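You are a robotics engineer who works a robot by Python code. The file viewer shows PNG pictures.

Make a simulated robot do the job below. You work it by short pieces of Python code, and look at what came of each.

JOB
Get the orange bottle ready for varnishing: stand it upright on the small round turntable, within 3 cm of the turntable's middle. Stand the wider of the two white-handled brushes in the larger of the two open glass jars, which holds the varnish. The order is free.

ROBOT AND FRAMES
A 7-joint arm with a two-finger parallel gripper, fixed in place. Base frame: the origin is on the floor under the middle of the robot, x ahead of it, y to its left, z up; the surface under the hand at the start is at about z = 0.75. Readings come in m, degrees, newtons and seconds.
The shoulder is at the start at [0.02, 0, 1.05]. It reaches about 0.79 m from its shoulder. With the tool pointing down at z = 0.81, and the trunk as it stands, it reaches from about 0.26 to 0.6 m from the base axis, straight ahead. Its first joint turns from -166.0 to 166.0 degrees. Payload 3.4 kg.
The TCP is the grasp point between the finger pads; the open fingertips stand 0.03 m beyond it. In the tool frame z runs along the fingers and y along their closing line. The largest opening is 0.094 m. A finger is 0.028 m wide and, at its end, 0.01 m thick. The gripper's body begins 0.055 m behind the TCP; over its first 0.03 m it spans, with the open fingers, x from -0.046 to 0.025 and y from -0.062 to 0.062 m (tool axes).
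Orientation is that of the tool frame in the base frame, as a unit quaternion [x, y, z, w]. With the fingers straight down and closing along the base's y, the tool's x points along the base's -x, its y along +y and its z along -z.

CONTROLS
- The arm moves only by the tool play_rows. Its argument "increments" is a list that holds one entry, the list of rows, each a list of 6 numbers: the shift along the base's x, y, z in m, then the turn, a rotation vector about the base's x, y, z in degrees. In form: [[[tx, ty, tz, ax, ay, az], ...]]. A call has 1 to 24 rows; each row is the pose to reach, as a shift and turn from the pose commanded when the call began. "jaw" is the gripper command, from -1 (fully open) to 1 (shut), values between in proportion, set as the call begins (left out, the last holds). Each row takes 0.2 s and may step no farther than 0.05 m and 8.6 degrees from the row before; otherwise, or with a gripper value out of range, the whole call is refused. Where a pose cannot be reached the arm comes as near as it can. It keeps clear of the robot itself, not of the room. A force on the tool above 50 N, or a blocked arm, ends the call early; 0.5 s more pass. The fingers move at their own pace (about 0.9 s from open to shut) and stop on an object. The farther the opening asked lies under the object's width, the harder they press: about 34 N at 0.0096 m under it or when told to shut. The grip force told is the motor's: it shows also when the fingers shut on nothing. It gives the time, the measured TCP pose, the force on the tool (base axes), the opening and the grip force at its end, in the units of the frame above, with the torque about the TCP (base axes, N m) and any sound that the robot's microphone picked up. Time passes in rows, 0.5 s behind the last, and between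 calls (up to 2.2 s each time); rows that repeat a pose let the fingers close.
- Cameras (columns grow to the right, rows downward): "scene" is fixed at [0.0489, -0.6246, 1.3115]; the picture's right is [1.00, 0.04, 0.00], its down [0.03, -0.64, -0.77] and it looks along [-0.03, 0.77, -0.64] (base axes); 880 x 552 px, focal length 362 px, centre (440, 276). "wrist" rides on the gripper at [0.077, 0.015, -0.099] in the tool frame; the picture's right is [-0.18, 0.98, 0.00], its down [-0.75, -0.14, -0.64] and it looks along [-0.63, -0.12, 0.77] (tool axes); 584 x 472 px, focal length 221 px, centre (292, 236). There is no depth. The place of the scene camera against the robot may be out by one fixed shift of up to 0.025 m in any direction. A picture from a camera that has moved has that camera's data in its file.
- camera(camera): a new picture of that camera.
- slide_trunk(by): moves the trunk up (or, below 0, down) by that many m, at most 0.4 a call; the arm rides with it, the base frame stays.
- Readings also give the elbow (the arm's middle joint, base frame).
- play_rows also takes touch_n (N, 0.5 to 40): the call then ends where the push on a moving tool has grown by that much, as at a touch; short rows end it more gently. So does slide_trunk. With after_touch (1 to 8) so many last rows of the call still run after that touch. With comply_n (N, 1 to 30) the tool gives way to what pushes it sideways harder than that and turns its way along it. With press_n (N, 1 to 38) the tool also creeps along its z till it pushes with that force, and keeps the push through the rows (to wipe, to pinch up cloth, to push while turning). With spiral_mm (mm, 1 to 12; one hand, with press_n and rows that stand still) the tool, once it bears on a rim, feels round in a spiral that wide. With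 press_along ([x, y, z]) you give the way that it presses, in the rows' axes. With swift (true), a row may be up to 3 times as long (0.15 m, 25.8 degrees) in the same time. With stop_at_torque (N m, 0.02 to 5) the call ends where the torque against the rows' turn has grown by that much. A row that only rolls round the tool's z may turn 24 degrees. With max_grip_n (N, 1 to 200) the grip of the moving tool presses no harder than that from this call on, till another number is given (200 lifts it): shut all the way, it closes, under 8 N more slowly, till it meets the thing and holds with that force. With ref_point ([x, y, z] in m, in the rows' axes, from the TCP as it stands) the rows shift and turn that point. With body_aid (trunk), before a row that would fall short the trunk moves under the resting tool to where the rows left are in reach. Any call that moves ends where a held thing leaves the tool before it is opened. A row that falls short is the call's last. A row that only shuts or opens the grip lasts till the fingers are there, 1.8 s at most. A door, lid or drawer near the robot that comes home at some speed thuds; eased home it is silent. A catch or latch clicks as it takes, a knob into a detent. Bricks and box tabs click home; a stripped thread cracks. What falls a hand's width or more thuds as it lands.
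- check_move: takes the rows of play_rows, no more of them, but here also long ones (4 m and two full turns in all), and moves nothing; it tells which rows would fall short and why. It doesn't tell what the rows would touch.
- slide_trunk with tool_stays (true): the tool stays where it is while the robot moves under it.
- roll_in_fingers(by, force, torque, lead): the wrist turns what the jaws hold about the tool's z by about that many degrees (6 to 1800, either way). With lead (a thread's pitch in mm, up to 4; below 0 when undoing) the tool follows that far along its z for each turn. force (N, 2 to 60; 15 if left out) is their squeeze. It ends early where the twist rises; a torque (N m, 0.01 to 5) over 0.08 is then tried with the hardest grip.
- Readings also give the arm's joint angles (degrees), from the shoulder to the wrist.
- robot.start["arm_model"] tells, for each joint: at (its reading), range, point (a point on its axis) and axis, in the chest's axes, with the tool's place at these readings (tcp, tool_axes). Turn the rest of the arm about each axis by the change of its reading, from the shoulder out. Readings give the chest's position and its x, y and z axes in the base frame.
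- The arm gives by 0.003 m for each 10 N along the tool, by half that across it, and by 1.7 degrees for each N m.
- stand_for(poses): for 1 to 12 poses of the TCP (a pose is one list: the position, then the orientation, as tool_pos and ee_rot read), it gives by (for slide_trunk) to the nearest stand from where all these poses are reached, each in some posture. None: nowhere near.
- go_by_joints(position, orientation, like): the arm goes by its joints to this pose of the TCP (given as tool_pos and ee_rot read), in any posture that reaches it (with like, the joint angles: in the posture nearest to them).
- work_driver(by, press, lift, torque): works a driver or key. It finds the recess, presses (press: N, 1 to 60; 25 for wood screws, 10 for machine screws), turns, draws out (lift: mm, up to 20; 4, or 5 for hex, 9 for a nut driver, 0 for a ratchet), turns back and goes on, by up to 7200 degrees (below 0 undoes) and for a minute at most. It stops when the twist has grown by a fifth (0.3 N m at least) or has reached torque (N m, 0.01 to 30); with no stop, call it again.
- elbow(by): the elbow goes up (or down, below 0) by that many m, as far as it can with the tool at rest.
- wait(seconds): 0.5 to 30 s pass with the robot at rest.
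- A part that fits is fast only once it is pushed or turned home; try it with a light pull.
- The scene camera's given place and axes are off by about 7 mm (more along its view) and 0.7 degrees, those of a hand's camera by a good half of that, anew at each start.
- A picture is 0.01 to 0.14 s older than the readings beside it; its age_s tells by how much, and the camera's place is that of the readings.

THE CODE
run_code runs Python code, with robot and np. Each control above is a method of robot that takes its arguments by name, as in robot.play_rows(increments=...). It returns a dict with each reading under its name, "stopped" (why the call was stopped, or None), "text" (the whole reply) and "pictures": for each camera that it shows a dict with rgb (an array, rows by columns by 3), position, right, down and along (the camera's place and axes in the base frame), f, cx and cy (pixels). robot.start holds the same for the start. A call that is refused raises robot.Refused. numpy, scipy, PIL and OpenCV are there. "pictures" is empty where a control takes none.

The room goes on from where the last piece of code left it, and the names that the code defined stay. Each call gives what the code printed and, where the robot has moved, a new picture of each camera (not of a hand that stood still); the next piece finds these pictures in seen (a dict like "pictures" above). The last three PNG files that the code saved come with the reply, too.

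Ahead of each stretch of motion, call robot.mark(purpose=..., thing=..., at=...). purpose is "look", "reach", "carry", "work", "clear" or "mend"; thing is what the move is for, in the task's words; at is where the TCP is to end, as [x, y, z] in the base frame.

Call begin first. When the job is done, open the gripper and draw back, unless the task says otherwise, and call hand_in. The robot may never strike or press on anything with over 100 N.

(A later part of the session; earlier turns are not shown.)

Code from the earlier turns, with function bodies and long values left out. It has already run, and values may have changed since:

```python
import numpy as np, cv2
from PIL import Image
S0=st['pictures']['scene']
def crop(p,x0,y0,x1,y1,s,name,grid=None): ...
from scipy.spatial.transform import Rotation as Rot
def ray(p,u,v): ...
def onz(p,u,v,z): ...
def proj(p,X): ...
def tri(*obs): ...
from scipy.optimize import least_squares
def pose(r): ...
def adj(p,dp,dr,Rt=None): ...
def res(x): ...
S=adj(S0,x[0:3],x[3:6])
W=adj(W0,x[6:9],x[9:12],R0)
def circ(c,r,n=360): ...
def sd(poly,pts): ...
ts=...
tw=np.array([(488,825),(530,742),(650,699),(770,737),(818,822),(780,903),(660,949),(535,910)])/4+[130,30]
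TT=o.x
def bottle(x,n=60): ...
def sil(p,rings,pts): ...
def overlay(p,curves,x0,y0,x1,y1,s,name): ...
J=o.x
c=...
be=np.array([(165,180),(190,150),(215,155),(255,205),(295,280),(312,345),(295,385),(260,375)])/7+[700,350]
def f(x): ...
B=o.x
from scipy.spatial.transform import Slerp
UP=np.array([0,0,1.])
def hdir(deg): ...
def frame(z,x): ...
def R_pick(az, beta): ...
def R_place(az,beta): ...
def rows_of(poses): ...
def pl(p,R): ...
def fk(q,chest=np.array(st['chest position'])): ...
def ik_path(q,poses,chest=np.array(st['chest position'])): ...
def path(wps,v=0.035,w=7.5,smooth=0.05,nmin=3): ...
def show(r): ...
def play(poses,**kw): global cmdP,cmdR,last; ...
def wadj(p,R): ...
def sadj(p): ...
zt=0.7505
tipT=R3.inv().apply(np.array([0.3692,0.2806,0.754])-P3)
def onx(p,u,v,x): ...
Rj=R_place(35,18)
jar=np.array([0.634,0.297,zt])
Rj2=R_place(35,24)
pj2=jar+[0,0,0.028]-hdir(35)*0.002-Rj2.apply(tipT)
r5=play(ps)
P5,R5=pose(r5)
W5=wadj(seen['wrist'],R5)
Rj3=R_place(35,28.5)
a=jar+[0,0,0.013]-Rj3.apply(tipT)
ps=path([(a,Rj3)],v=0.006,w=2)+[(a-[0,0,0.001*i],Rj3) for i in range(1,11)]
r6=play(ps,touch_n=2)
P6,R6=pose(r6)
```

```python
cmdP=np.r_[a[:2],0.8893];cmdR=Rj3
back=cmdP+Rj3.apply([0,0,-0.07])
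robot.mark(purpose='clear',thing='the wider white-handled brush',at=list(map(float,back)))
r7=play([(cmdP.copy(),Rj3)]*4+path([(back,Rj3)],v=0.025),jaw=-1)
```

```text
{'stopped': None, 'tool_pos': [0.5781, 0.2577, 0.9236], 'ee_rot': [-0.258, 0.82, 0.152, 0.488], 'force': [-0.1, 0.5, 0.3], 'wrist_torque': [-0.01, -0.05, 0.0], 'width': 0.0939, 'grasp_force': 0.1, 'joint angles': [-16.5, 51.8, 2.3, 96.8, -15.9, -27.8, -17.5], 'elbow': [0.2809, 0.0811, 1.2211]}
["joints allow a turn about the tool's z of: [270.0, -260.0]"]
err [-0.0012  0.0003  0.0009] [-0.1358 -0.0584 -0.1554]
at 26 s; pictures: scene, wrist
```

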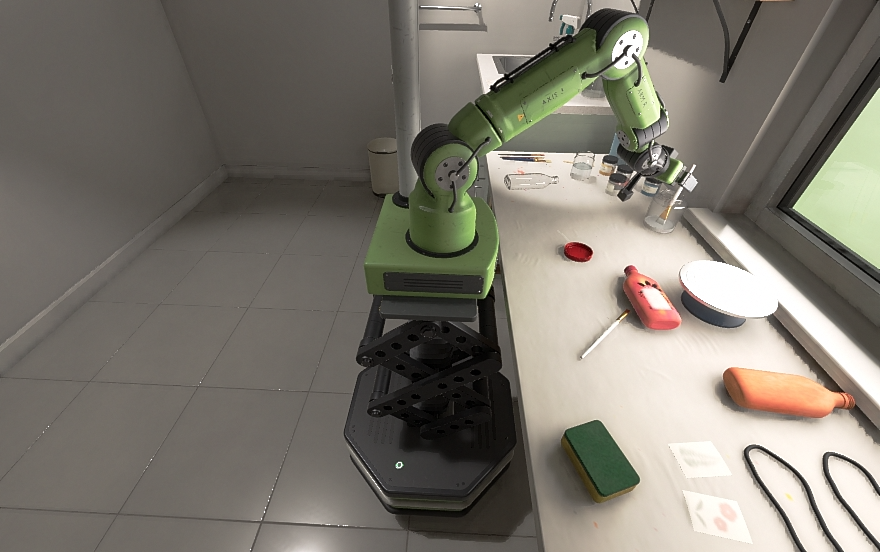

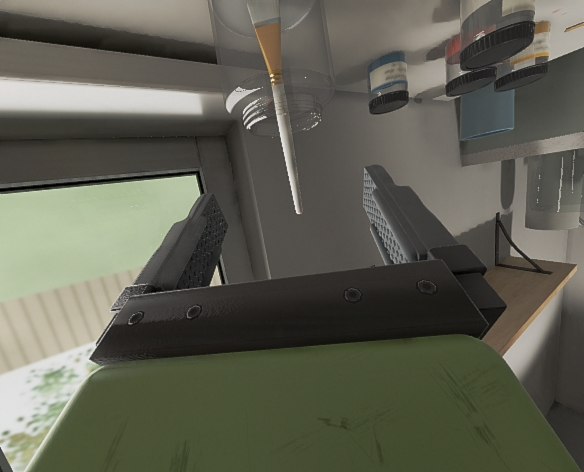

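```python
azb=np.degrees(B[2]);bb0=np.array([B[0],B[1],zt+0.0186])
Rg=R_pick(180+azb,-24);pg=bb0+hdir(azb)*0.066-Rg.apply([0,0,0.019]);print(pg)
pre=pg+Rg.apply([0,0,-0.085])
ps=path([(np.array([0.53,-0.06,0.94]),Slerp([0,1],Rot.concatenate([cmdR,Rg]))(0.62)),(pre,Rg)],v=0.04,smooth=0.1)
robot.mark(purpose='reach',thing='the orange bottle',at=list(map(float,pre)))
r8=play(ps)
```

```text
[ 0.5857 -0.2527  0.7865]
{'stopped': None, 'tool_pos': [0.5505, -0.2475, 0.8654], 'ee_rot': [0.054, 0.976, -0.012, 0.21], 'force': [-0.4, 0.5, 1.2], 'wrist_torque': [-0.01, -0.02, -0.01], 'width': 0.0939, 'grasp_force': 0.1, 'joint angles': [24.3, 57.8, -13.1, 73.1, -22.3, 24.5, -9.0], 'elbow': [0.2785, -0.1243, 1.1937]}
["joints allow a turn about the tool's z of: [260.0, -210.0]"]
err [-0.0008  0.0016  0.0013] [-0.0737 -0.2817 -0.2178]
at 30 s; pictures: scene, wrist
```

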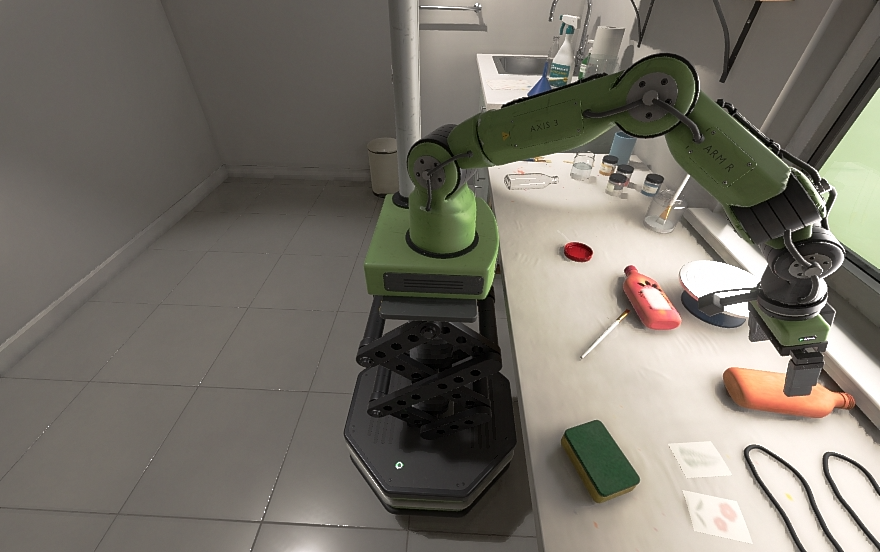

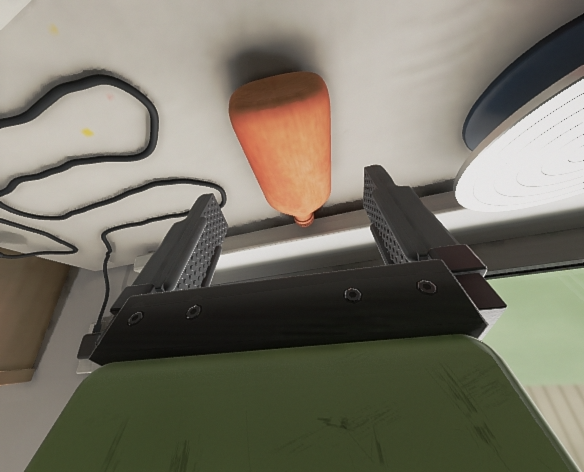

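```python
P8,R8=pose(r8);W8r=seen['wrist'];W8=wadj(W8r,R8)
def outline(p,box,thr=0.3):
    im=p['rgb'].astype(float);m=((im[...,0]-im[...,2])/(im[...,0]+8)>thr)&(im[...,0]>55);mm=np.zeros_like(m);x0,y0,x1,y1=box;mm[y0:y1,x0:x1]=m[y0:y1,x0:x1]
    cs,_=cv2.findContours(mm.astype(np.uint8),cv2.RETR_EXTERNAL,cv2.CHAIN_APPROX_NONE);return max(cs,key=len)[:,0]+0.5
c8=outline(W8,(215,60,345,235),0.38)[::12]
def f(x):
    r=bottle(x[:10]);Sx=dict(S);Sx['position']=S['position']+x[10:13]-1
    return np.r_[sil(Sx,r,c),np.array(sd(proj(Sx,r[0]),be))*0.7,sil(W8,r,c8)-0.5,(x[9]-2.5)/1,(x[10:13]-1)/0.002]
o=least_squares(f,np.r_[B,1,1,1],diff_step=3e-4,loss='soft_l1');print(o.x,np.std(o.fun),np.degrees(o.x[2]));B2=o.x[:10]
overlay(W8,bottle(B2),200,50,360,240,5,'a.png')
overlay(W8,[circ(TT[:3],TT[3]),circ(TT[:3],0.003)],430,20,584,240,5,'b.png')
```

```text
[ 0.5317 -0.2456 -0.1099  0.0358  0.021   0.1135  0.1562  0.1735  0.0121
  2.5022  1.003   1.0005  1.0013] 0.7189726371413447 -6.298493595929813
at 30 s; pictures: a.png, b.png
```

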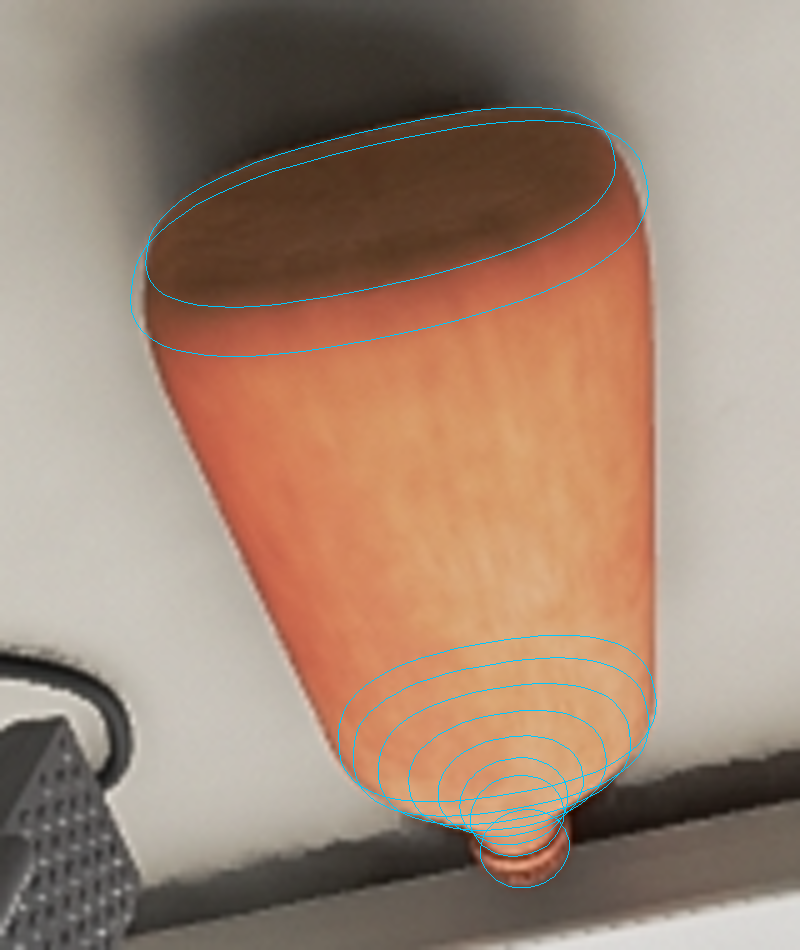

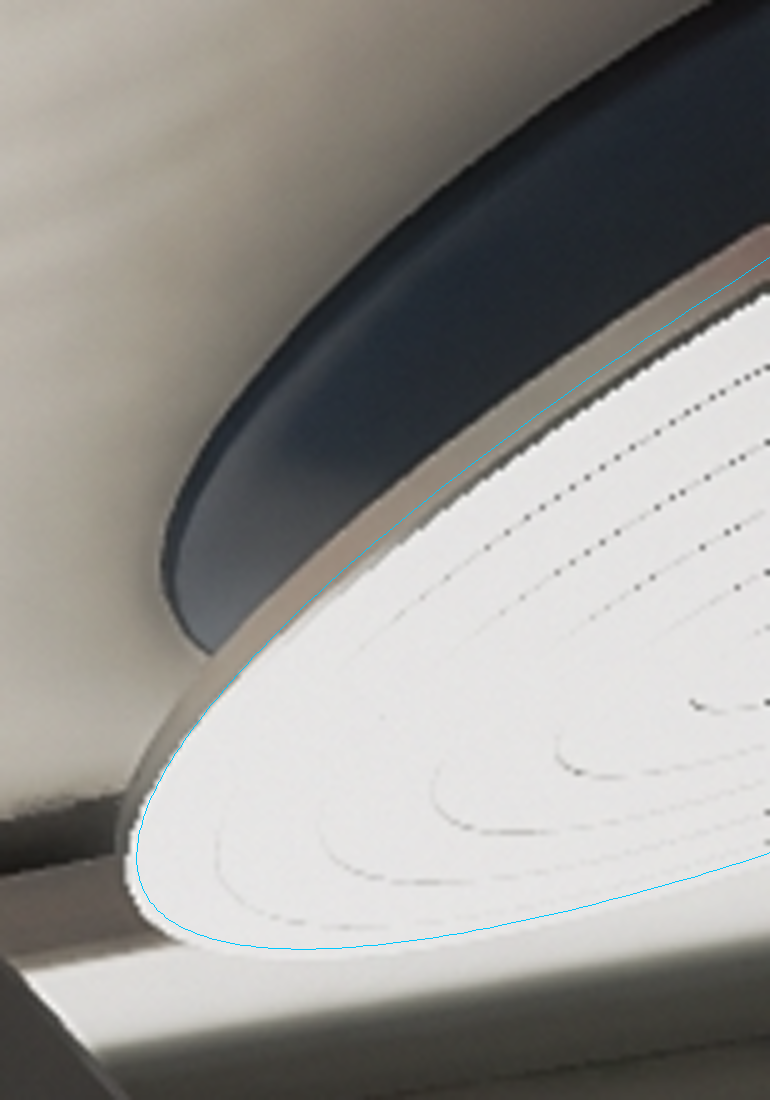

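```python
azb=np.degrees(B2[2]);hb=0.0205;bb0=np.array([B2[0],B2[1],zt+hb])
Rg=R_pick(180+azb,-24);cT=np.array([0,0,0.0175]);pg=bb0+hdir(azb)*0.068-Rg.apply(cT);print(pg)
ps=path([(pg,Rg)],v=0.016)
print(robot.check_move(increments=[rows_of(ps)])['text'])
robot.mark(purpose='reach',thing='the orange bottle',at=list(map(float,pg)))
r9=play(ps)
if not r9['stopped'] and np.linalg.norm(r9['force'])<4:
    r10=play([(pg,Rg)]*4,jaw=1,max_grip_n=30)
```

```text
[ 0.5922 -0.2523  0.787 ]
every row is in reach
{'stopped': 'stopped in row 7: the force on the tool passed its limit at 52 N (the readings are from after the stop); the commanded pose is now the measured one', 'tool_pos': [0.5915, -0.2478, 0.8166], 'ee_rot': [0.047, 0.975, 0.028, 0.216], 'force': [-0.4, 0.1, 5.7], 'wrist_torque': [0.32, 0.01, 0.04], 'width': 0.0939, 'grasp_force': 0.0, 'joint angles': [28.3, 72.3, -6.5, 51.0, -23.7, 32.7, -6.4], 'elbow': [0.2982, -0.1534, 1.1192]}
["joints allow a turn about the tool's z of: [260.0, -210.0]", 'stops so far: 1, the hardest at 52 N', 'stopped in row 7: the force on the tool passed its limit at 52 N (the readings are from after the stop); the commanded pose is now the measured one']
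err [-0.0007  0.0045  0.0296] [ 4.1985 -1.2142  1.6927]
at 33 s; hardest force stop 52 N; pictures: scene, wrist
```

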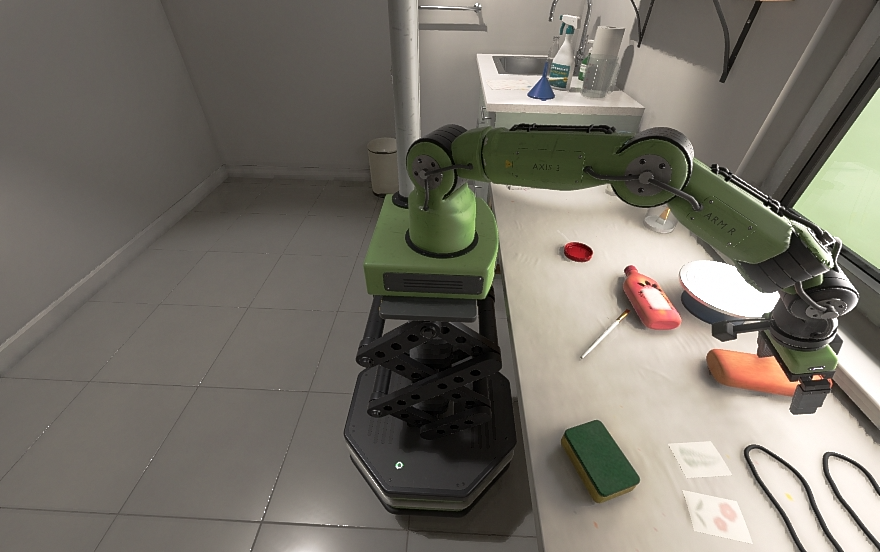

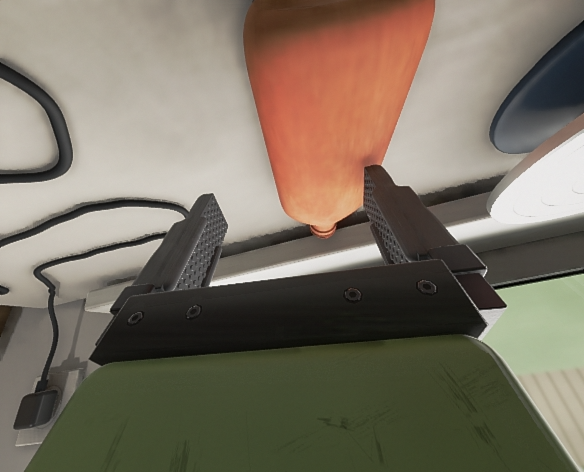

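```python
P9,R9=pose(r9);W9=wadj(seen['wrist'],R9);S9=sadj(seen['scene'])
c9=outline(W9,(230,0,450,245),0.38);c9=c9[(c9[:,1]>25)&~((c9[:,0]>358)&(c9[:,1]>158))][::8]
def fitb(obs,x0):
    def f(x):
        r=bottle(np.r_[x[0],x[1],x[2]-1,B2[3:]]);return np.concatenate([sil(p,r,cc)-0.5 for p,cc in obs])
    o=least_squares(f,[x0[0],x0[1],x0[2]+1],diff_step=3e-4,loss='soft_l1');x=o.x-[0,0,1];print(x,np.degrees(x[2]),np.std(o.fun),np.mean(o.fun));return np.r_[x,B2[3:]]
cs9=outline(S9,(695,340,800,405),0.38);cs9=cs9[(cs9[:,0]<752)|((cs9[:,1]>385)&(cs9[:,0]<785))][::3]
B3=fitb([(W9,c9),(S9,cs9)],[0.52,-0.21,-0.13])
overlay(W9,bottle(B3),200,0,460,260,4,'a.png');overlay(S9,bottle(B3)+[circ(TT[:3],TT[3])],660,250,870,430,5,'b.png')
d=np.abs(seen['scene']['rgb'].astype(int)-S0['rgb']).max(2);Image.fromarray(np.clip(d*3,0,255).astype(np.uint8)).save('c.png')
```

```text
[ 0.5195 -0.2064 -0.1567] -8.976366490542421 1.1964073516437088 0.44011951433782476
at 33 s; pictures: a.png, b.png, c.png
```

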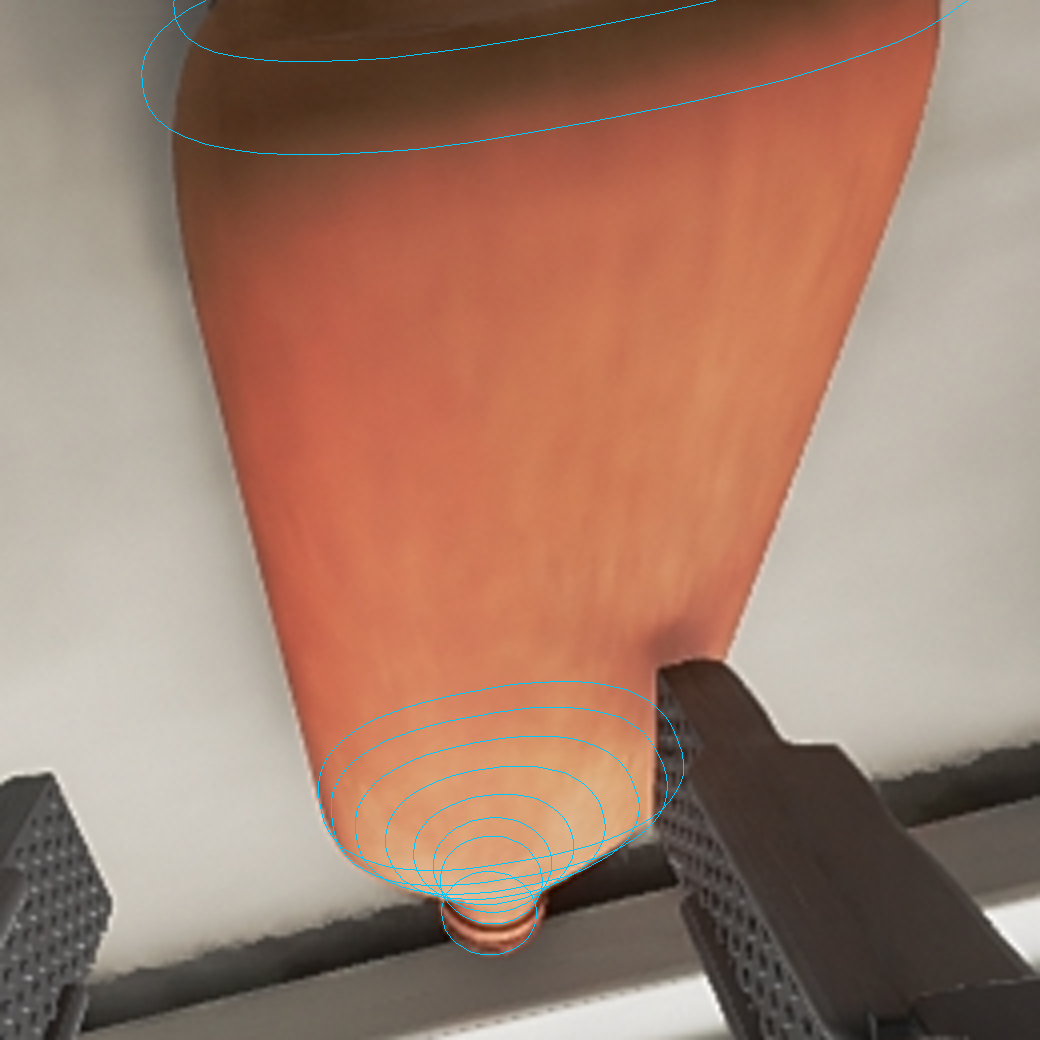

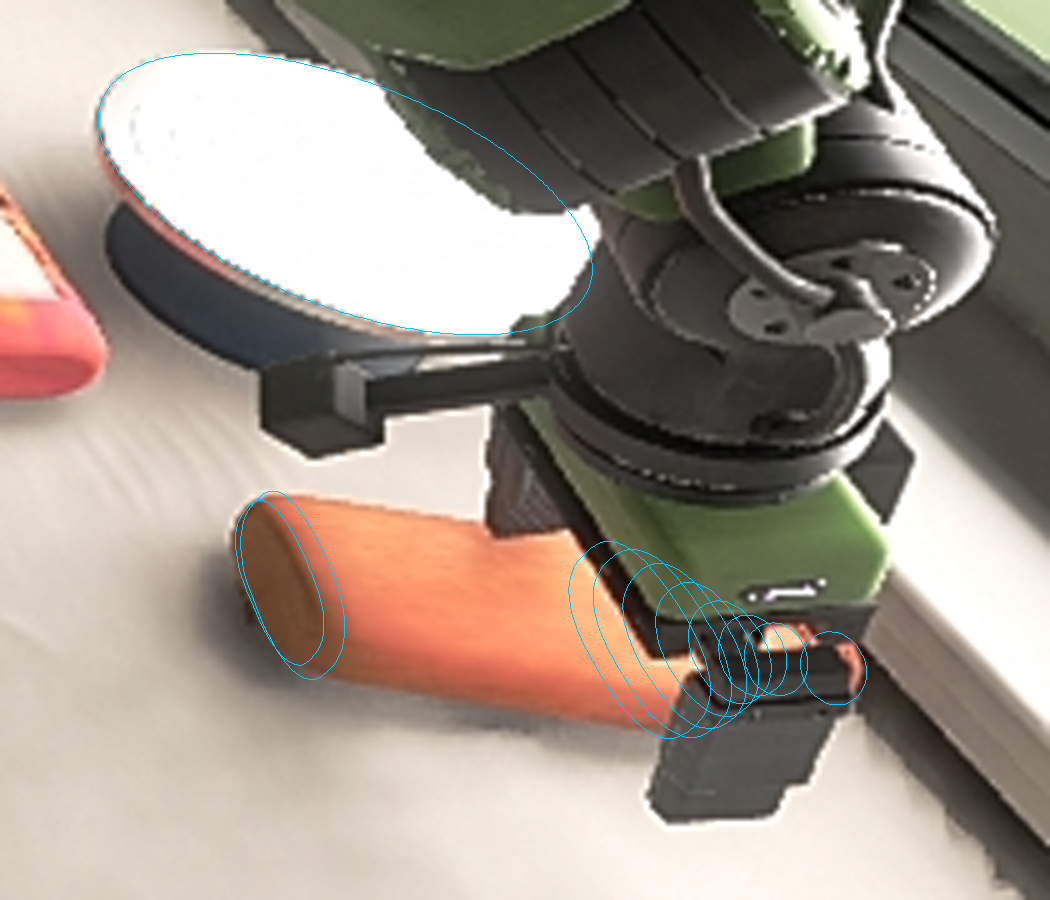

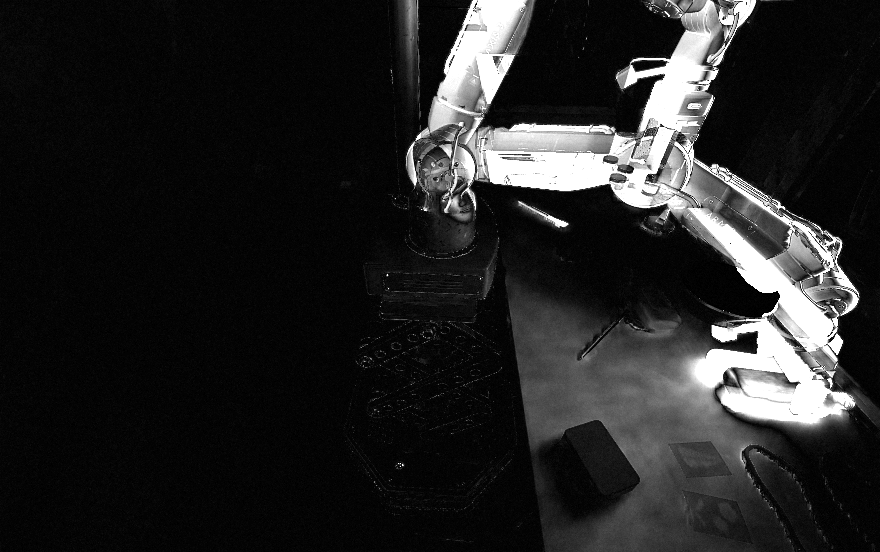

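```python
azb=np.degrees(B3[2]);bb0=np.array([B3[0],B3[1],zt+hb])
Rg=R_pick(180+azb,-24);pg=bb0+hdir(azb)*0.070-Rg.apply(cT);print(pg)
pre=pg+[0,0,0.048]
robot.mark(purpose='mend',thing='the orange bottle',at=list(map(float,pre)))
r10=play(path([(cmdP+[-0.003,0,0.018],Slerp([0,1],Rot.concatenate([cmdR,Rg]))(0.4)),(pre,Rg)],v=0.012))
```

```text
[ 0.5816 -0.2162  0.787 ]
{'stopped': None, 'tool_pos': [0.5806, -0.2152, 0.8349], 'ee_rot': [0.076, 0.975, -0.022, 0.206], 'force': [0.5, 0.2, -0.4], 'wrist_torque': [0.04, -0.02, 0.0], 'width': 0.0939, 'grasp_force': 0.1, 'joint angles': [19.4, 63.2, -11.2, 67.9, -16.2, 24.3, -3.5], 'elbow': [0.3047, -0.1071, 1.1626]}
["joints allow a turn about the tool's z of: [270.0, -250.0]", 'stops so far: 1, the hardest at 52 N']
err [-0.001   0.001  -0.0001] [-0.6425  0.1902 -0.0791]
at 34 s; pictures: scene, wrist
```

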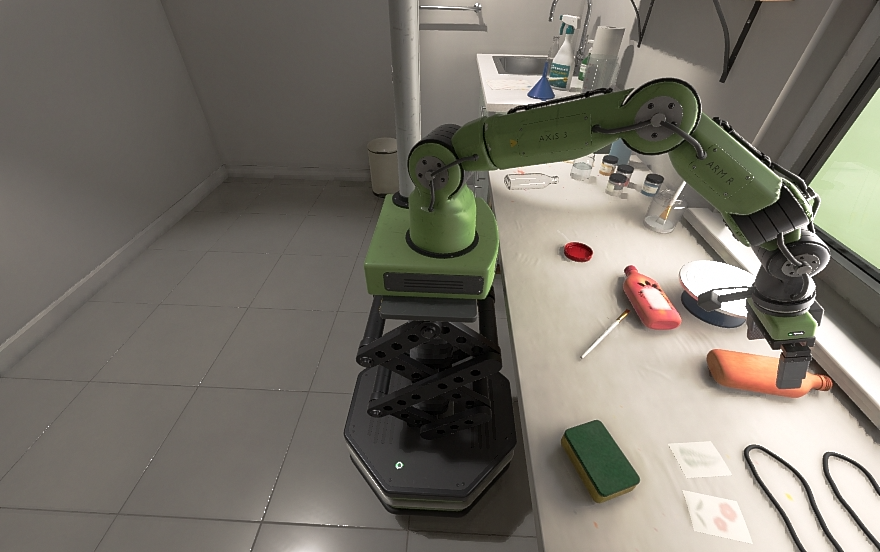

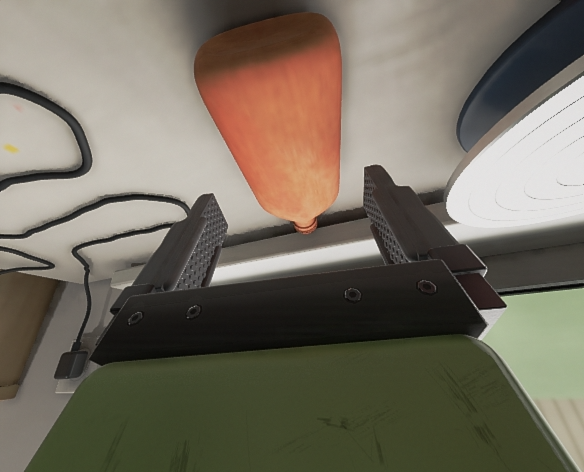

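```python
P10,R10=pose(r10);W10=wadj(robot.camera(camera='wrist')['pictures']['wrist'],R10)
c10=outline(W10,(180,0,360,245),0.38)[::8]
B4=fitb([(W10,c10)],B3)
if np.linalg.norm(B4[:2]-B3[:2])<0.005:
    robot.mark(purpose='reach',thing='the orange bottle',at=list(map(float,pg)))
    r11=play(path([(pg,Rg)],v=0.005),touch_n=6)
    if not r11['stopped'] and np.linalg.norm(r11['force'])<4:
        r12=play([(pg,Rg)]*5,jaw=1,max_grip_n=30)
```

```text
[ 0.5221 -0.2068 -0.153 ] -8.768077336115 1.5387810667771762 0.7343660668276485
{'stopped': None, 'tool_pos': [0.5816, -0.2151, 0.7872], 'ee_rot': [0.076, 0.975, -0.022, 0.206], 'force': [-0.2, -0.1, 0.8], 'wrist_torque': [-0.03, -0.02, 0.02], 'width': 0.0939, 'grasp_force': 0.1, 'joint angles': [19.6, 69.3, -10.8, 65.8, -15.3, 20.4, -3.8], 'elbow': [0.3152, -0.1118, 1.1305]}
["joints allow a turn about the tool's z of: [280.0, -250.0]", 'stops so far: 1, the hardest at 52 N']
err [-0.      0.0011  0.0002] [-0.6425  0.1902 -0.0791]
{'stopped': None, 'tool_pos': [0.5815, -0.2153, 0.7868], 'ee_rot': [0.076, 0.975, -0.022, 0.206], 'force': [0.3, 0.6, 0.6], 'wrist_torque': [-0.02, 0.12, -0.02], 'width': 0.0738, 'grasp_force': 30.6, 'joint angles': [19.7, 69.3, -10.7, 65.8, -15.4, 20.3, -3.9], 'elbow': [0.3152, -0.1118, 1.1305]}
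['mean force: [0.4, -0.01, 0.58]', "joints allow a turn about the tool's z of: [280.0, -250.0]", 'stops so far: 1, the hardest at 52 N']
err [-0.0001  0.0009 -0.0002] [-0.6425  0.1902 -0.0791]
at 39 s; pictures: scene, wrist
```

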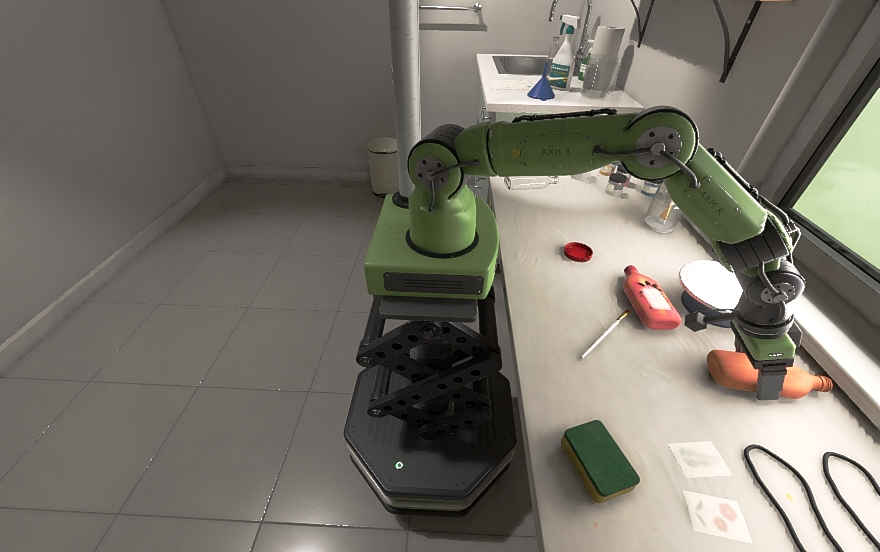

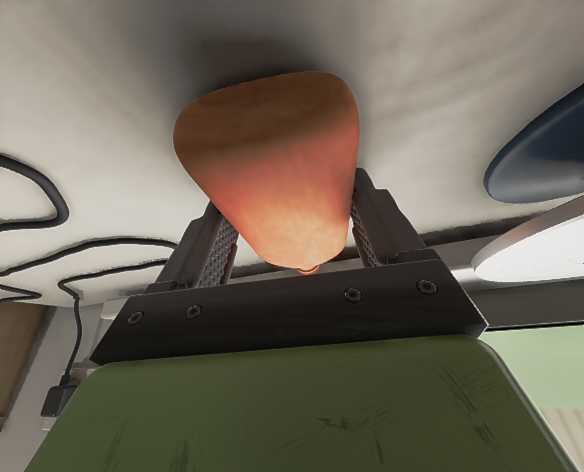

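```python
az2=15;c2=np.array([0.425,-0.238,zt+hb])
Ra=R_pick(180+az2,-24);pa=c2-Ra.apply(cT)
Rc=R_pick(180+az2,22);pc=c2+hdir(az2)*0.010-Rc.apply([0,0,0.016])
Rt=R_place(az2,22);pt=np.array([0.617,-0.031,0.812+0.08])-Rt.apply([0,0,0.016])
seq=[(pa,Ra),(pc,Rc),(pc+[0,0,0.06],Rc),(pt+[0,0,0.04],Rt),(pt,Rt)]
t=robot.check_move(increments=[rows_of(seq)])['text'];print(t,pa,pc,pt)
for r in ik_path(r12['joint angles'],seq):print(r)
if t.startswith('every row'):
    ps=path([(pg+[-0.005,0,0.025],Rg),(pa+[0.005,0,0.025],Ra),(pa+[0,0,0.0005],Ra)],v=0.016,w=5,smooth=0.06)
    robot.mark(purpose='carry',thing='the orange bottle',at=list(map(float,pa)))
    r13=play(ps)
```

```text
every row is in reach [ 0.4181 -0.2398  0.787 ] [ 0.4404 -0.2339  0.7858] [ 0.6027 -0.0348  0.898 ]
(array([ 32.,  58., -20., 101., -37.,   5., -47.]), np.float64(0.0), [[0.261, -0.163, 1.19], [0.338, -0.261, 0.974]])
(array([ 17.,  74., -21.,  55., -17.,  68., -26.]), np.float64(0.0), [[0.322, -0.104, 1.106], [0.515, -0.214, 0.976]])
(array([ 16.,  67., -22.,  58., -18.,  73., -27.]), np.float64(0.0), [[0.313, -0.099, 1.146], [0.515, -0.214, 1.036]])
(array([ 17.,  52.,  -2., 104., -39., -34., -36.]), np.float64(0.0), [[0.282, -0.08, 1.222], [0.419, -0.084, 1.015]])
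(array([ 17.,  58.,  -2., 102., -41., -37., -40.]), np.float64(0.0), [[0.299, -0.086, 1.19], [0.419, -0.084, 0.975]])
{'stopped': None, 'tool_pos': [0.4192, -0.2404, 0.7865], 'ee_rot': [-0.127, 0.97, 0.022, 0.207], 'force': [-0.4, 0.0, -2.2], 'wrist_torque': [0.0, 0.0, 0.0], 'width': 0.0738, 'grasp_force': 30.0, 'joint angles': [31.9, 57.9, -19.5, 102.3, -35.9, 4.0, -47.3], 'elbow': [0.2581, -0.1616, 1.1936]}
["joints allow a turn about the tool's z of: [230.0, -130.0]", 'stops so far: 1, the hardest at 52 N']
err [ 0.0011 -0.0006 -0.001 ] [-0.543  -0.1642 -0.2021]
at 42 s; pictures: scene, wrist
```

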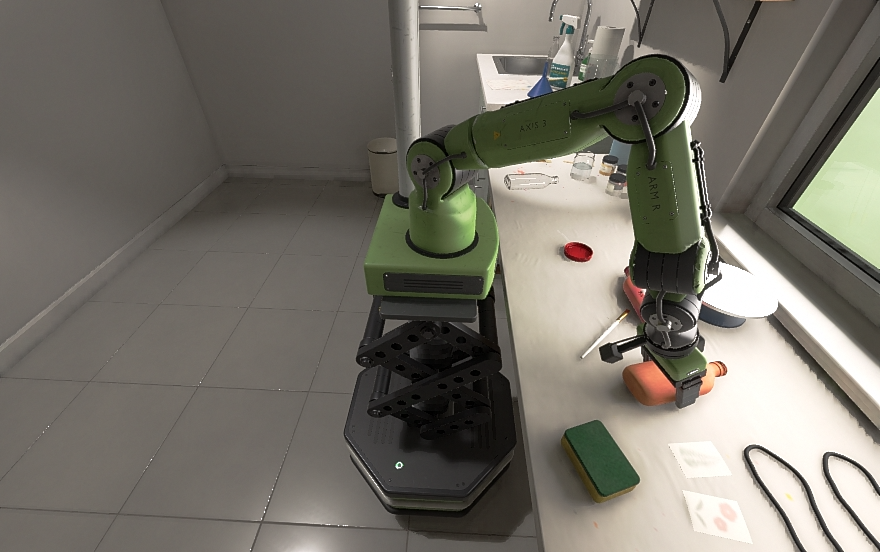

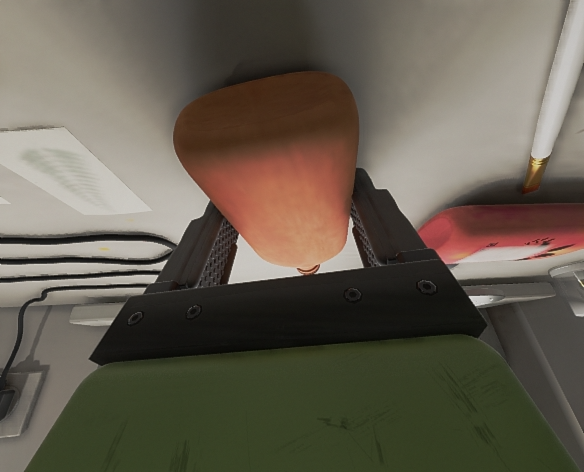

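```python
pc=c2+hdir(az2)*0.010-Rc.apply([0,0,0.017])
robot.mark(purpose='reach',thing='the orange bottle',at=list(map(float,pc)))
ps=[(cmdP.copy(),cmdR)]*3+path([((pa+pc)/2+[0,0,0.008],R_pick(180+az2,-1)),(pc,Rc)],w=5.5,smooth=0.12)
r14=play(ps,jaw=-1)
```

```text
{'stopped': None, 'tool_pos': [0.4403, -0.233, 0.787], 'ee_rot': [-0.129, 0.973, -0.03, -0.186], 'force': [0.2, 0.4, -0.6], 'wrist_torque': [0.01, 0.01, -0.02], 'width': 0.0936, 'grasp_force': 0.0, 'joint angles': [16.0, 72.9, -21.7, 58.0, -15.6, 66.0, -27.5], 'elbow': [0.3207, -0.0996, 1.1132]}
["joints allow a turn about the tool's z of: [270.0, -190.0]", 'stops so far: 1, the hardest at 52 N']
err [-0.0005  0.0008  0.0002] [-0.5036 -0.4218  0.2202]
at 46 s; pictures: scene, wrist
```

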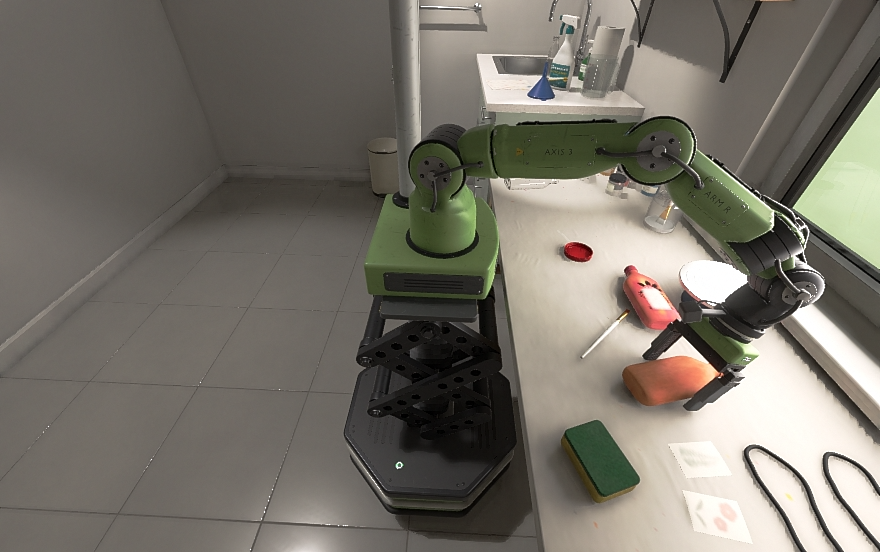

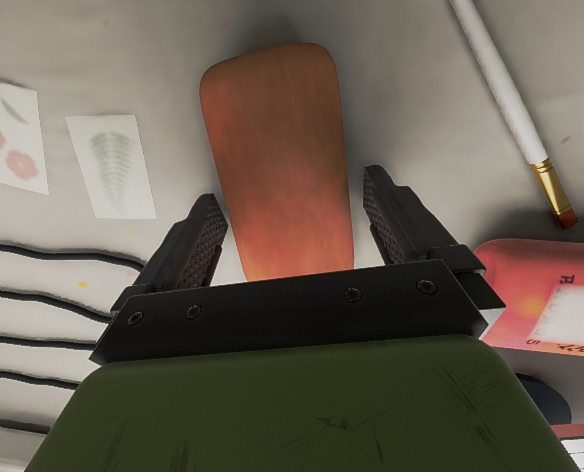

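```python
r15=play([(pc,Rc)]*5,jaw=1,max_grip_n=32)
P15,R15=pose(r15);W15=wadj(robot.camera(camera='wrist')['pictures']['wrist'],R15)
b0=c2-hdir(az2)*0.070
overlay(W15,bottle(np.r_[b0[:2],np.radians(az2),0.037,B2[4:]]),170,20,400,300,4,'a.png')
# turntable from wrist views only
t8=np.array([(765,298),(600,400),(400,545),(260,660),(170,765),(130,870),(170,935),(300,960),(500,932),(700,885)])/5+[430,20]
o=least_squares(lambda x:np.r_[sd(proj(W8,circ(x[:3],x[3])),t8),sd(proj(W,circ(x[:3],x[3])),tw),0.5*np.array(sd(proj(S,circ(x[:3],x[3])),ts))],TT,diff_step=1e-3);print('tt',o.x,np.round(o.fun,1));TT2=o.x
```

```text
{'stopped': None, 'tool_pos': [0.44, -0.2327, 0.7868], 'ee_rot': [-0.129, 0.973, -0.031, -0.187], 'force': [-0.9, -0.4, -0.6], 'wrist_torque': [-0.02, -0.03, 0.01], 'width': 0.0734, 'grasp_force': 34.3, 'joint angles': [16.0, 73.0, -21.7, 57.9, -15.5, 66.2, -27.4], 'elbow': [0.3207, -0.0996, 1.1132]}
['mean force: [-0.03, 0.34, 0.03]', "joints allow a turn about the tool's z of: [270.0, -190.0]", 'stops so far: 1, the hardest at 52 N']
err [-0.0008  0.0011  0.    ] [-0.6297 -0.3249  0.239 ]
tt [ 0.6179 -0.0321  0.8124  0.0868] [ 1.9  1.1  0.7 -0.9 -1.2 -1.  -0.3  0.   0.8  0.   0.2 -0.4 -1.  -0.6
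 -0.1  0.9  1.3  1.4 -1.1 -0.6 -0.3 -0.  -0.   0.8 -0.  -0.5 -0.5 -0.6
 -0.9 -1.1]
at 47 s; pictures: scene, wrist, a.png
```

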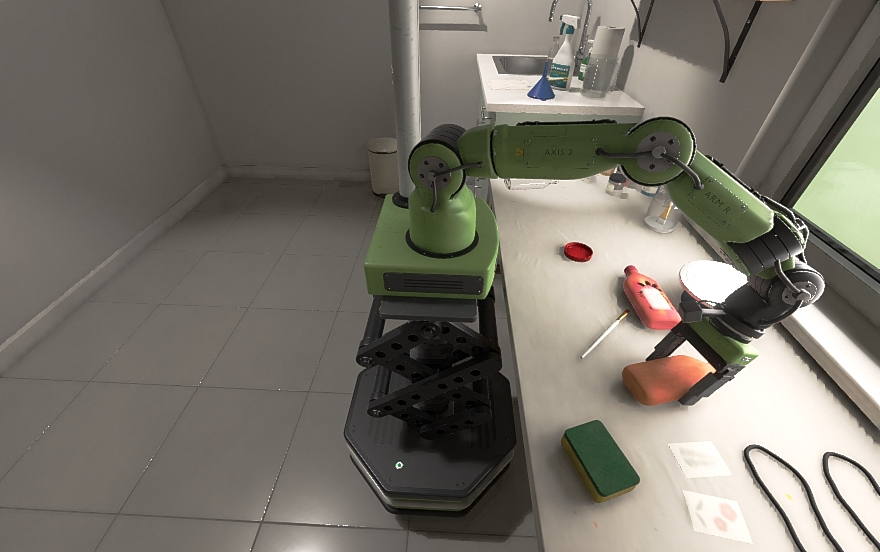

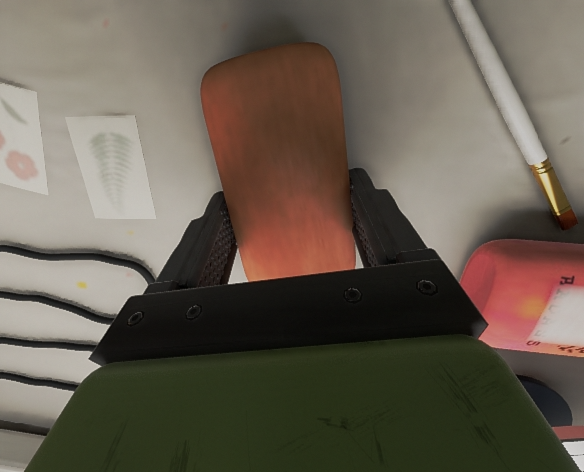

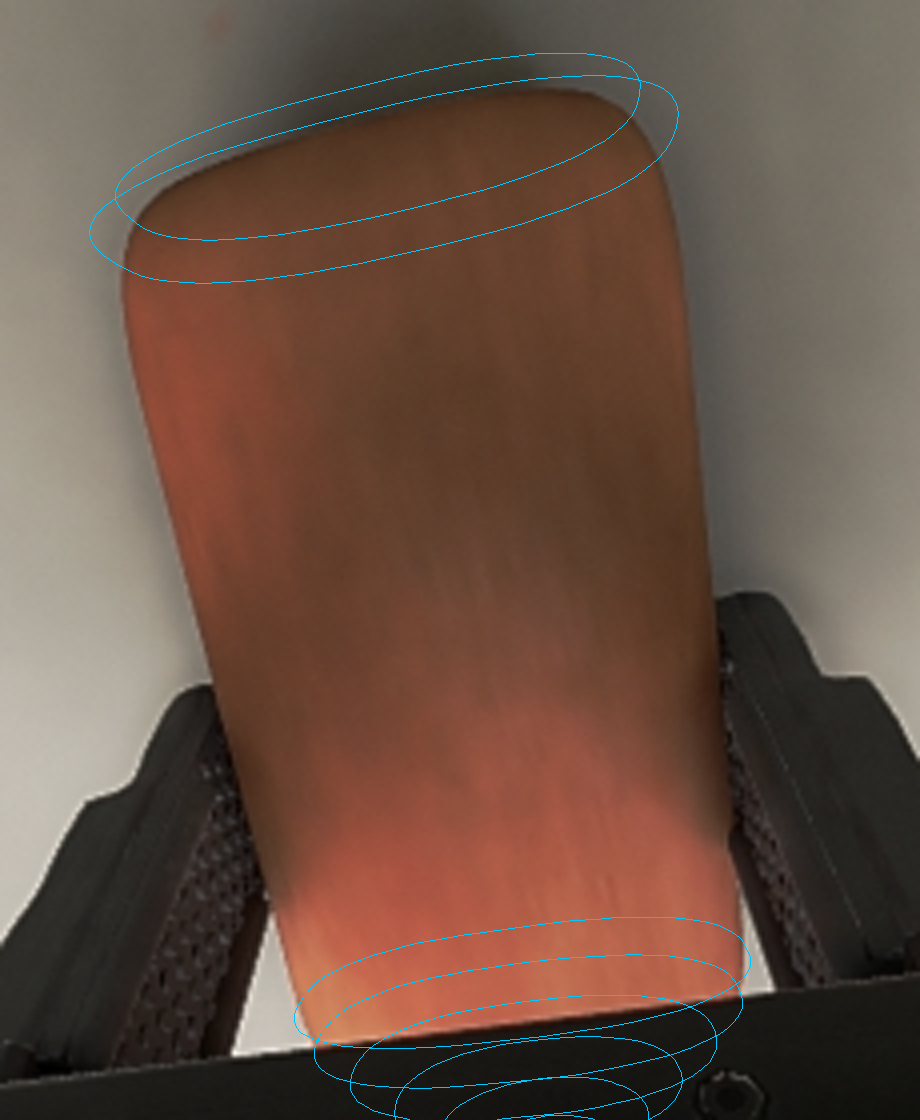

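```python
b0=c2-hdir(az2)*0.067
baseT=R15.inv().apply(b0-P15);axT=R15.inv().apply(hdir(az2));print(baseT,axT)
Rt=R_place(10,22);v=Rt.apply(axT);Rt=Rot.from_rotvec(np.cross(v,UP))*Rt;print(v)
top=np.array([0.6175,-0.032,0.8125])
ph=top+[0,0,0.025]-Rt.apply(baseT)
sl=Slerp([0,1],Rot.concatenate([Rc,Rt]))
ps=path([(pc+[0,0,0.045],Rc),(np.array([0.50,-0.155,0.935]),sl(0.6)),(ph,Rt)],v=0.022,w=5.5,smooth=0.06)
low=[p+R.apply(baseT) for p,R in ps];print(len(ps));print(np.array(low))
t=robot.check_move(increments=[rows_of(ps)])['text'];print(t)
ok=all(b[2]>0.833 for b in low if b[1]>-0.16)
if t.startswith('every row') and ok:
    robot.mark(purpose='carry',thing='the orange bottle',at=list(map(float,ph)))
    r16=play(ps)
```

```text
[ 0.071  -0.0007  0.0455] [-0.9282 -0.0042 -0.3721]
[ 0.0033 -0.0036  1.    ]
21
[[ 0.3612 -0.2556  0.7798]
 [ 0.3622 -0.2544  0.7958]
 [ 0.3652 -0.251   0.8096]
 [ 0.3709 -0.2448  0.8175]
 [ 0.3786 -0.2368  0.8218]
 [ 0.3876 -0.2282  0.8252]
 [ 0.3972 -0.2192  0.8286]
 [ 0.4075 -0.2102  0.8325]
 [ 0.4184 -0.201   0.8367]
 [ 0.4298 -0.1918  0.8415]
 [ 0.4419 -0.1822  0.8466]
 [ 0.4551 -0.1718  0.8511]
 [ 0.4704 -0.1592  0.8532]
 [ 0.4884 -0.1439  0.8522]
 [ 0.5081 -0.1268  0.8492]
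 [ 0.5285 -0.109   0.8458]
 [ 0.5491 -0.0911  0.8429]
 [ 0.5698 -0.0732  0.8406]
 [ 0.5906 -0.0553  0.8388]
 [ 0.6085 -0.0398  0.8378]
 [ 0.6175 -0.032   0.8375]]
every row is in reach
{'stopped': None, 'tool_pos': [0.6025, -0.0337, 0.9194], 'ee_rot': [-0.071, 0.826, 0.041, 0.557], 'force': [-1.2, 0.5, -1.3], 'wrist_torque': [0.02, 0.06, -0.02], 'width': 0.0734, 'grasp_force': 34.3, 'joint angles': [11.0, 52.5, -5.3, 106.8, -32.2, -42.3, -28.7], 'elbow': [0.2911, -0.0569, 1.2188]}
["joints allow a turn about the tool's z of: [260.0, -240.0]", 'stops so far: 1, the hardest at 52 N']
err [ 0.0008  0.     -0.001 ] [-0.4445  0.1468 -0.6145]
at 52 s; pictures: scene, wrist
```

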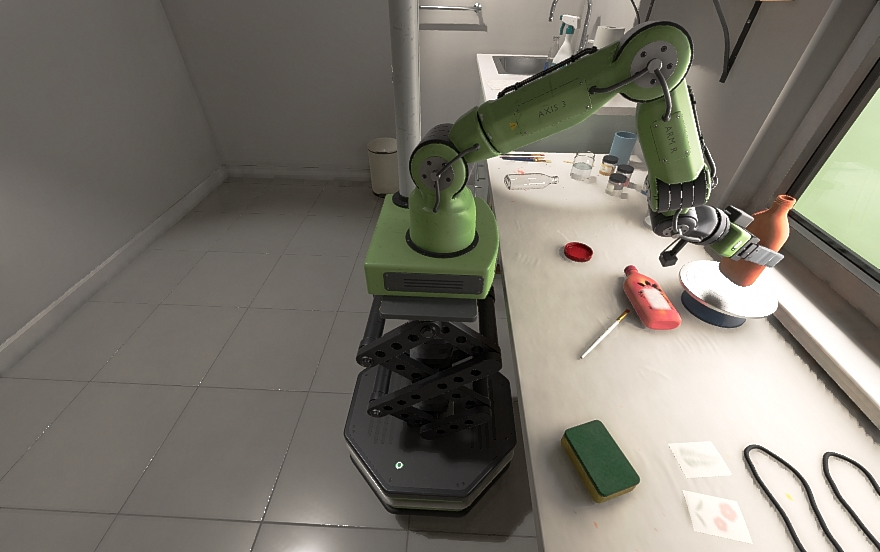

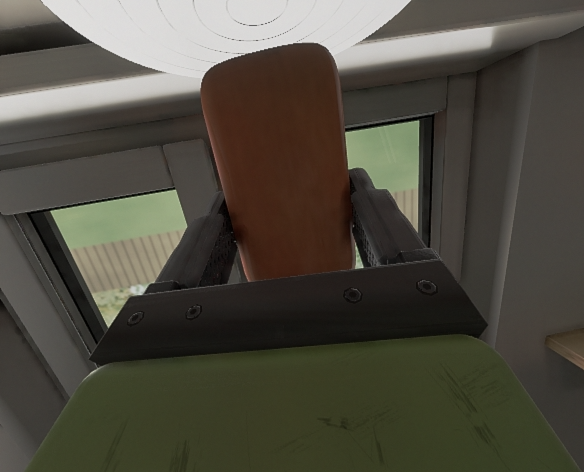

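```python
P16,R16=pose(r16);W16=wadj(seen['wrist'],R16);S16=sadj(seen['scene'])
def upright(base,R,ax):
    y=R.apply([0,1,0]);y=y-ax*(y@ax);y/=np.linalg.norm(y);M=np.c_[ax,y,np.cross(ax,y)]
    return [(r-[0,0,zt+B2[4]])@M.T+base for r in bottle(np.r_[0,0,0,B2[3:]])]
bs=P16+R16.apply(baseT);print(bs,R16.apply(axT),onz(W16,256,5,0.8124))
overlay(S16,upright(bs,R16,R16.apply(axT))+[circ(TT2[:3],TT2[3]),circ(TT2[:3],0.003)],660,180,810,335,7,'a.png')
overlay(W16,[circ(TT2[:3],TT2[3])[:110],circ(TT2[:3],TT2[3])[-110:],circ(TT2[:3],0.0145),circ(TT2[:3],0.029)],20,0,440,140,3,'b.png')
```

```text
[ 0.6181 -0.0328  0.8365] [0.0026 0.0077 1.    ] [ 0.6139 -0.0315  0.8124]
at 52 s; pictures: a.png, b.png
```

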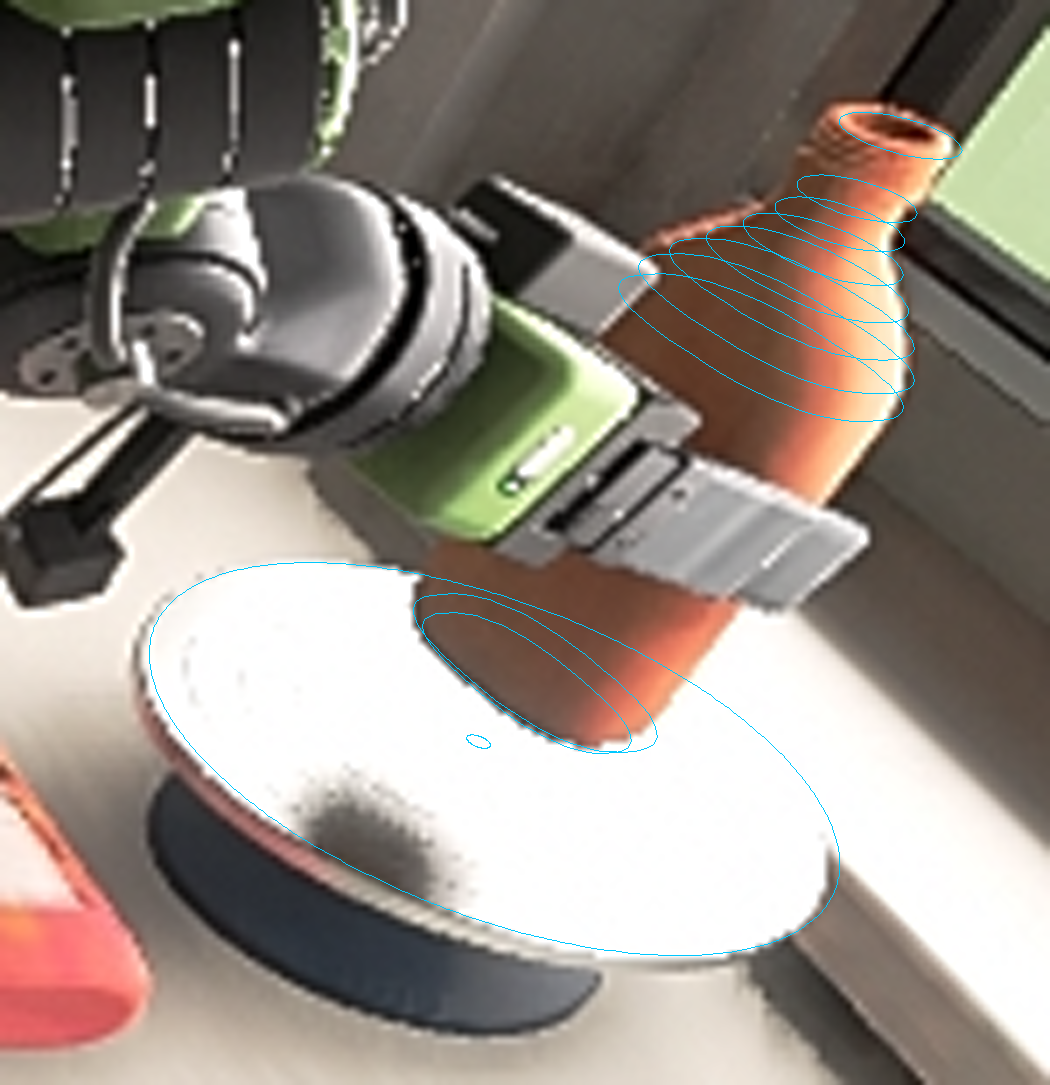

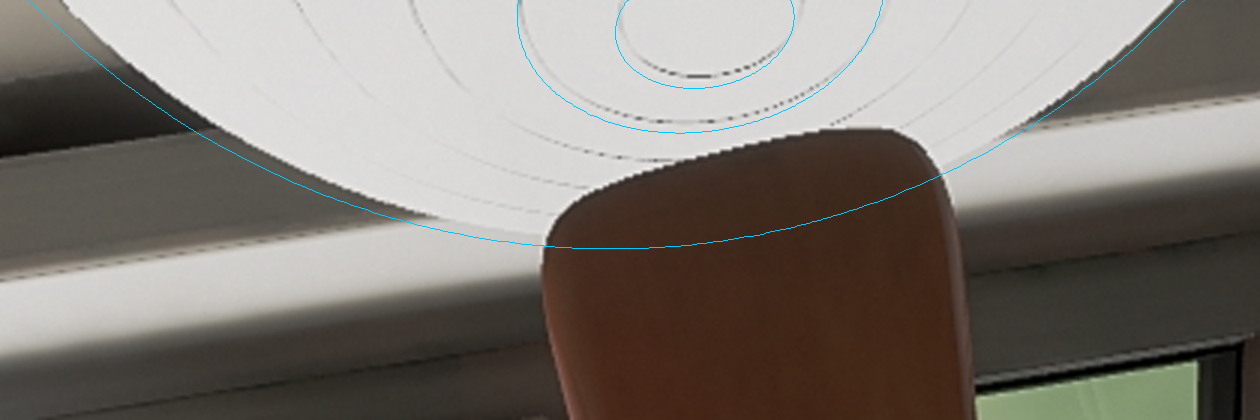

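```python
a=ph+[-0.001,0,-0.020]
ps=path([(a,Rt)],v=0.005)+[(a-[0,0,0.001*i],Rt) for i in range(1,14)]
robot.mark(purpose='carry',thing='the orange bottle',at=list(map(float,a-[0,0,0.007])))
r17=play(ps,touch_n=3)
P17,R17=pose(r17);print(P17+R17.apply(baseT),R17.apply(axT))
```

```text
{'stopped': "stopped in row 13: the force on the tool changed by as much as was asked; the commanded pose now lies on the row's line, as far along as the tool got", 'tool_pos': [0.6007, -0.0324, 0.8965], 'ee_rot': [-0.072, 0.824, 0.041, 0.56], 'force': [-0.2, 0.1, -1.6], 'wrist_torque': [-0.05, 0.04, -0.01], 'width': 0.0734, 'grasp_force': 34.0, 'joint angles': [11.4, 56.4, -5.1, 106.0, -34.0, -45.2, -31.1], 'elbow': [0.3019, -0.0593, 1.199]}
["joints allow a turn about the tool's z of: [270.0, -260.0]", 'stops so far: 1, the hardest at 52 N', "stopped in row 13: the force on the tool changed by as much as was asked; the commanded pose now lies on the row's line, as far along as the tool got"]
err [-0.      0.0013  0.0091] [-0.4724 -0.2704 -0.5193]
[ 0.6169 -0.0315  0.8137] [-0.0047  0.0083  1.    ]
at 55 s; pictures: scene, wrist
```

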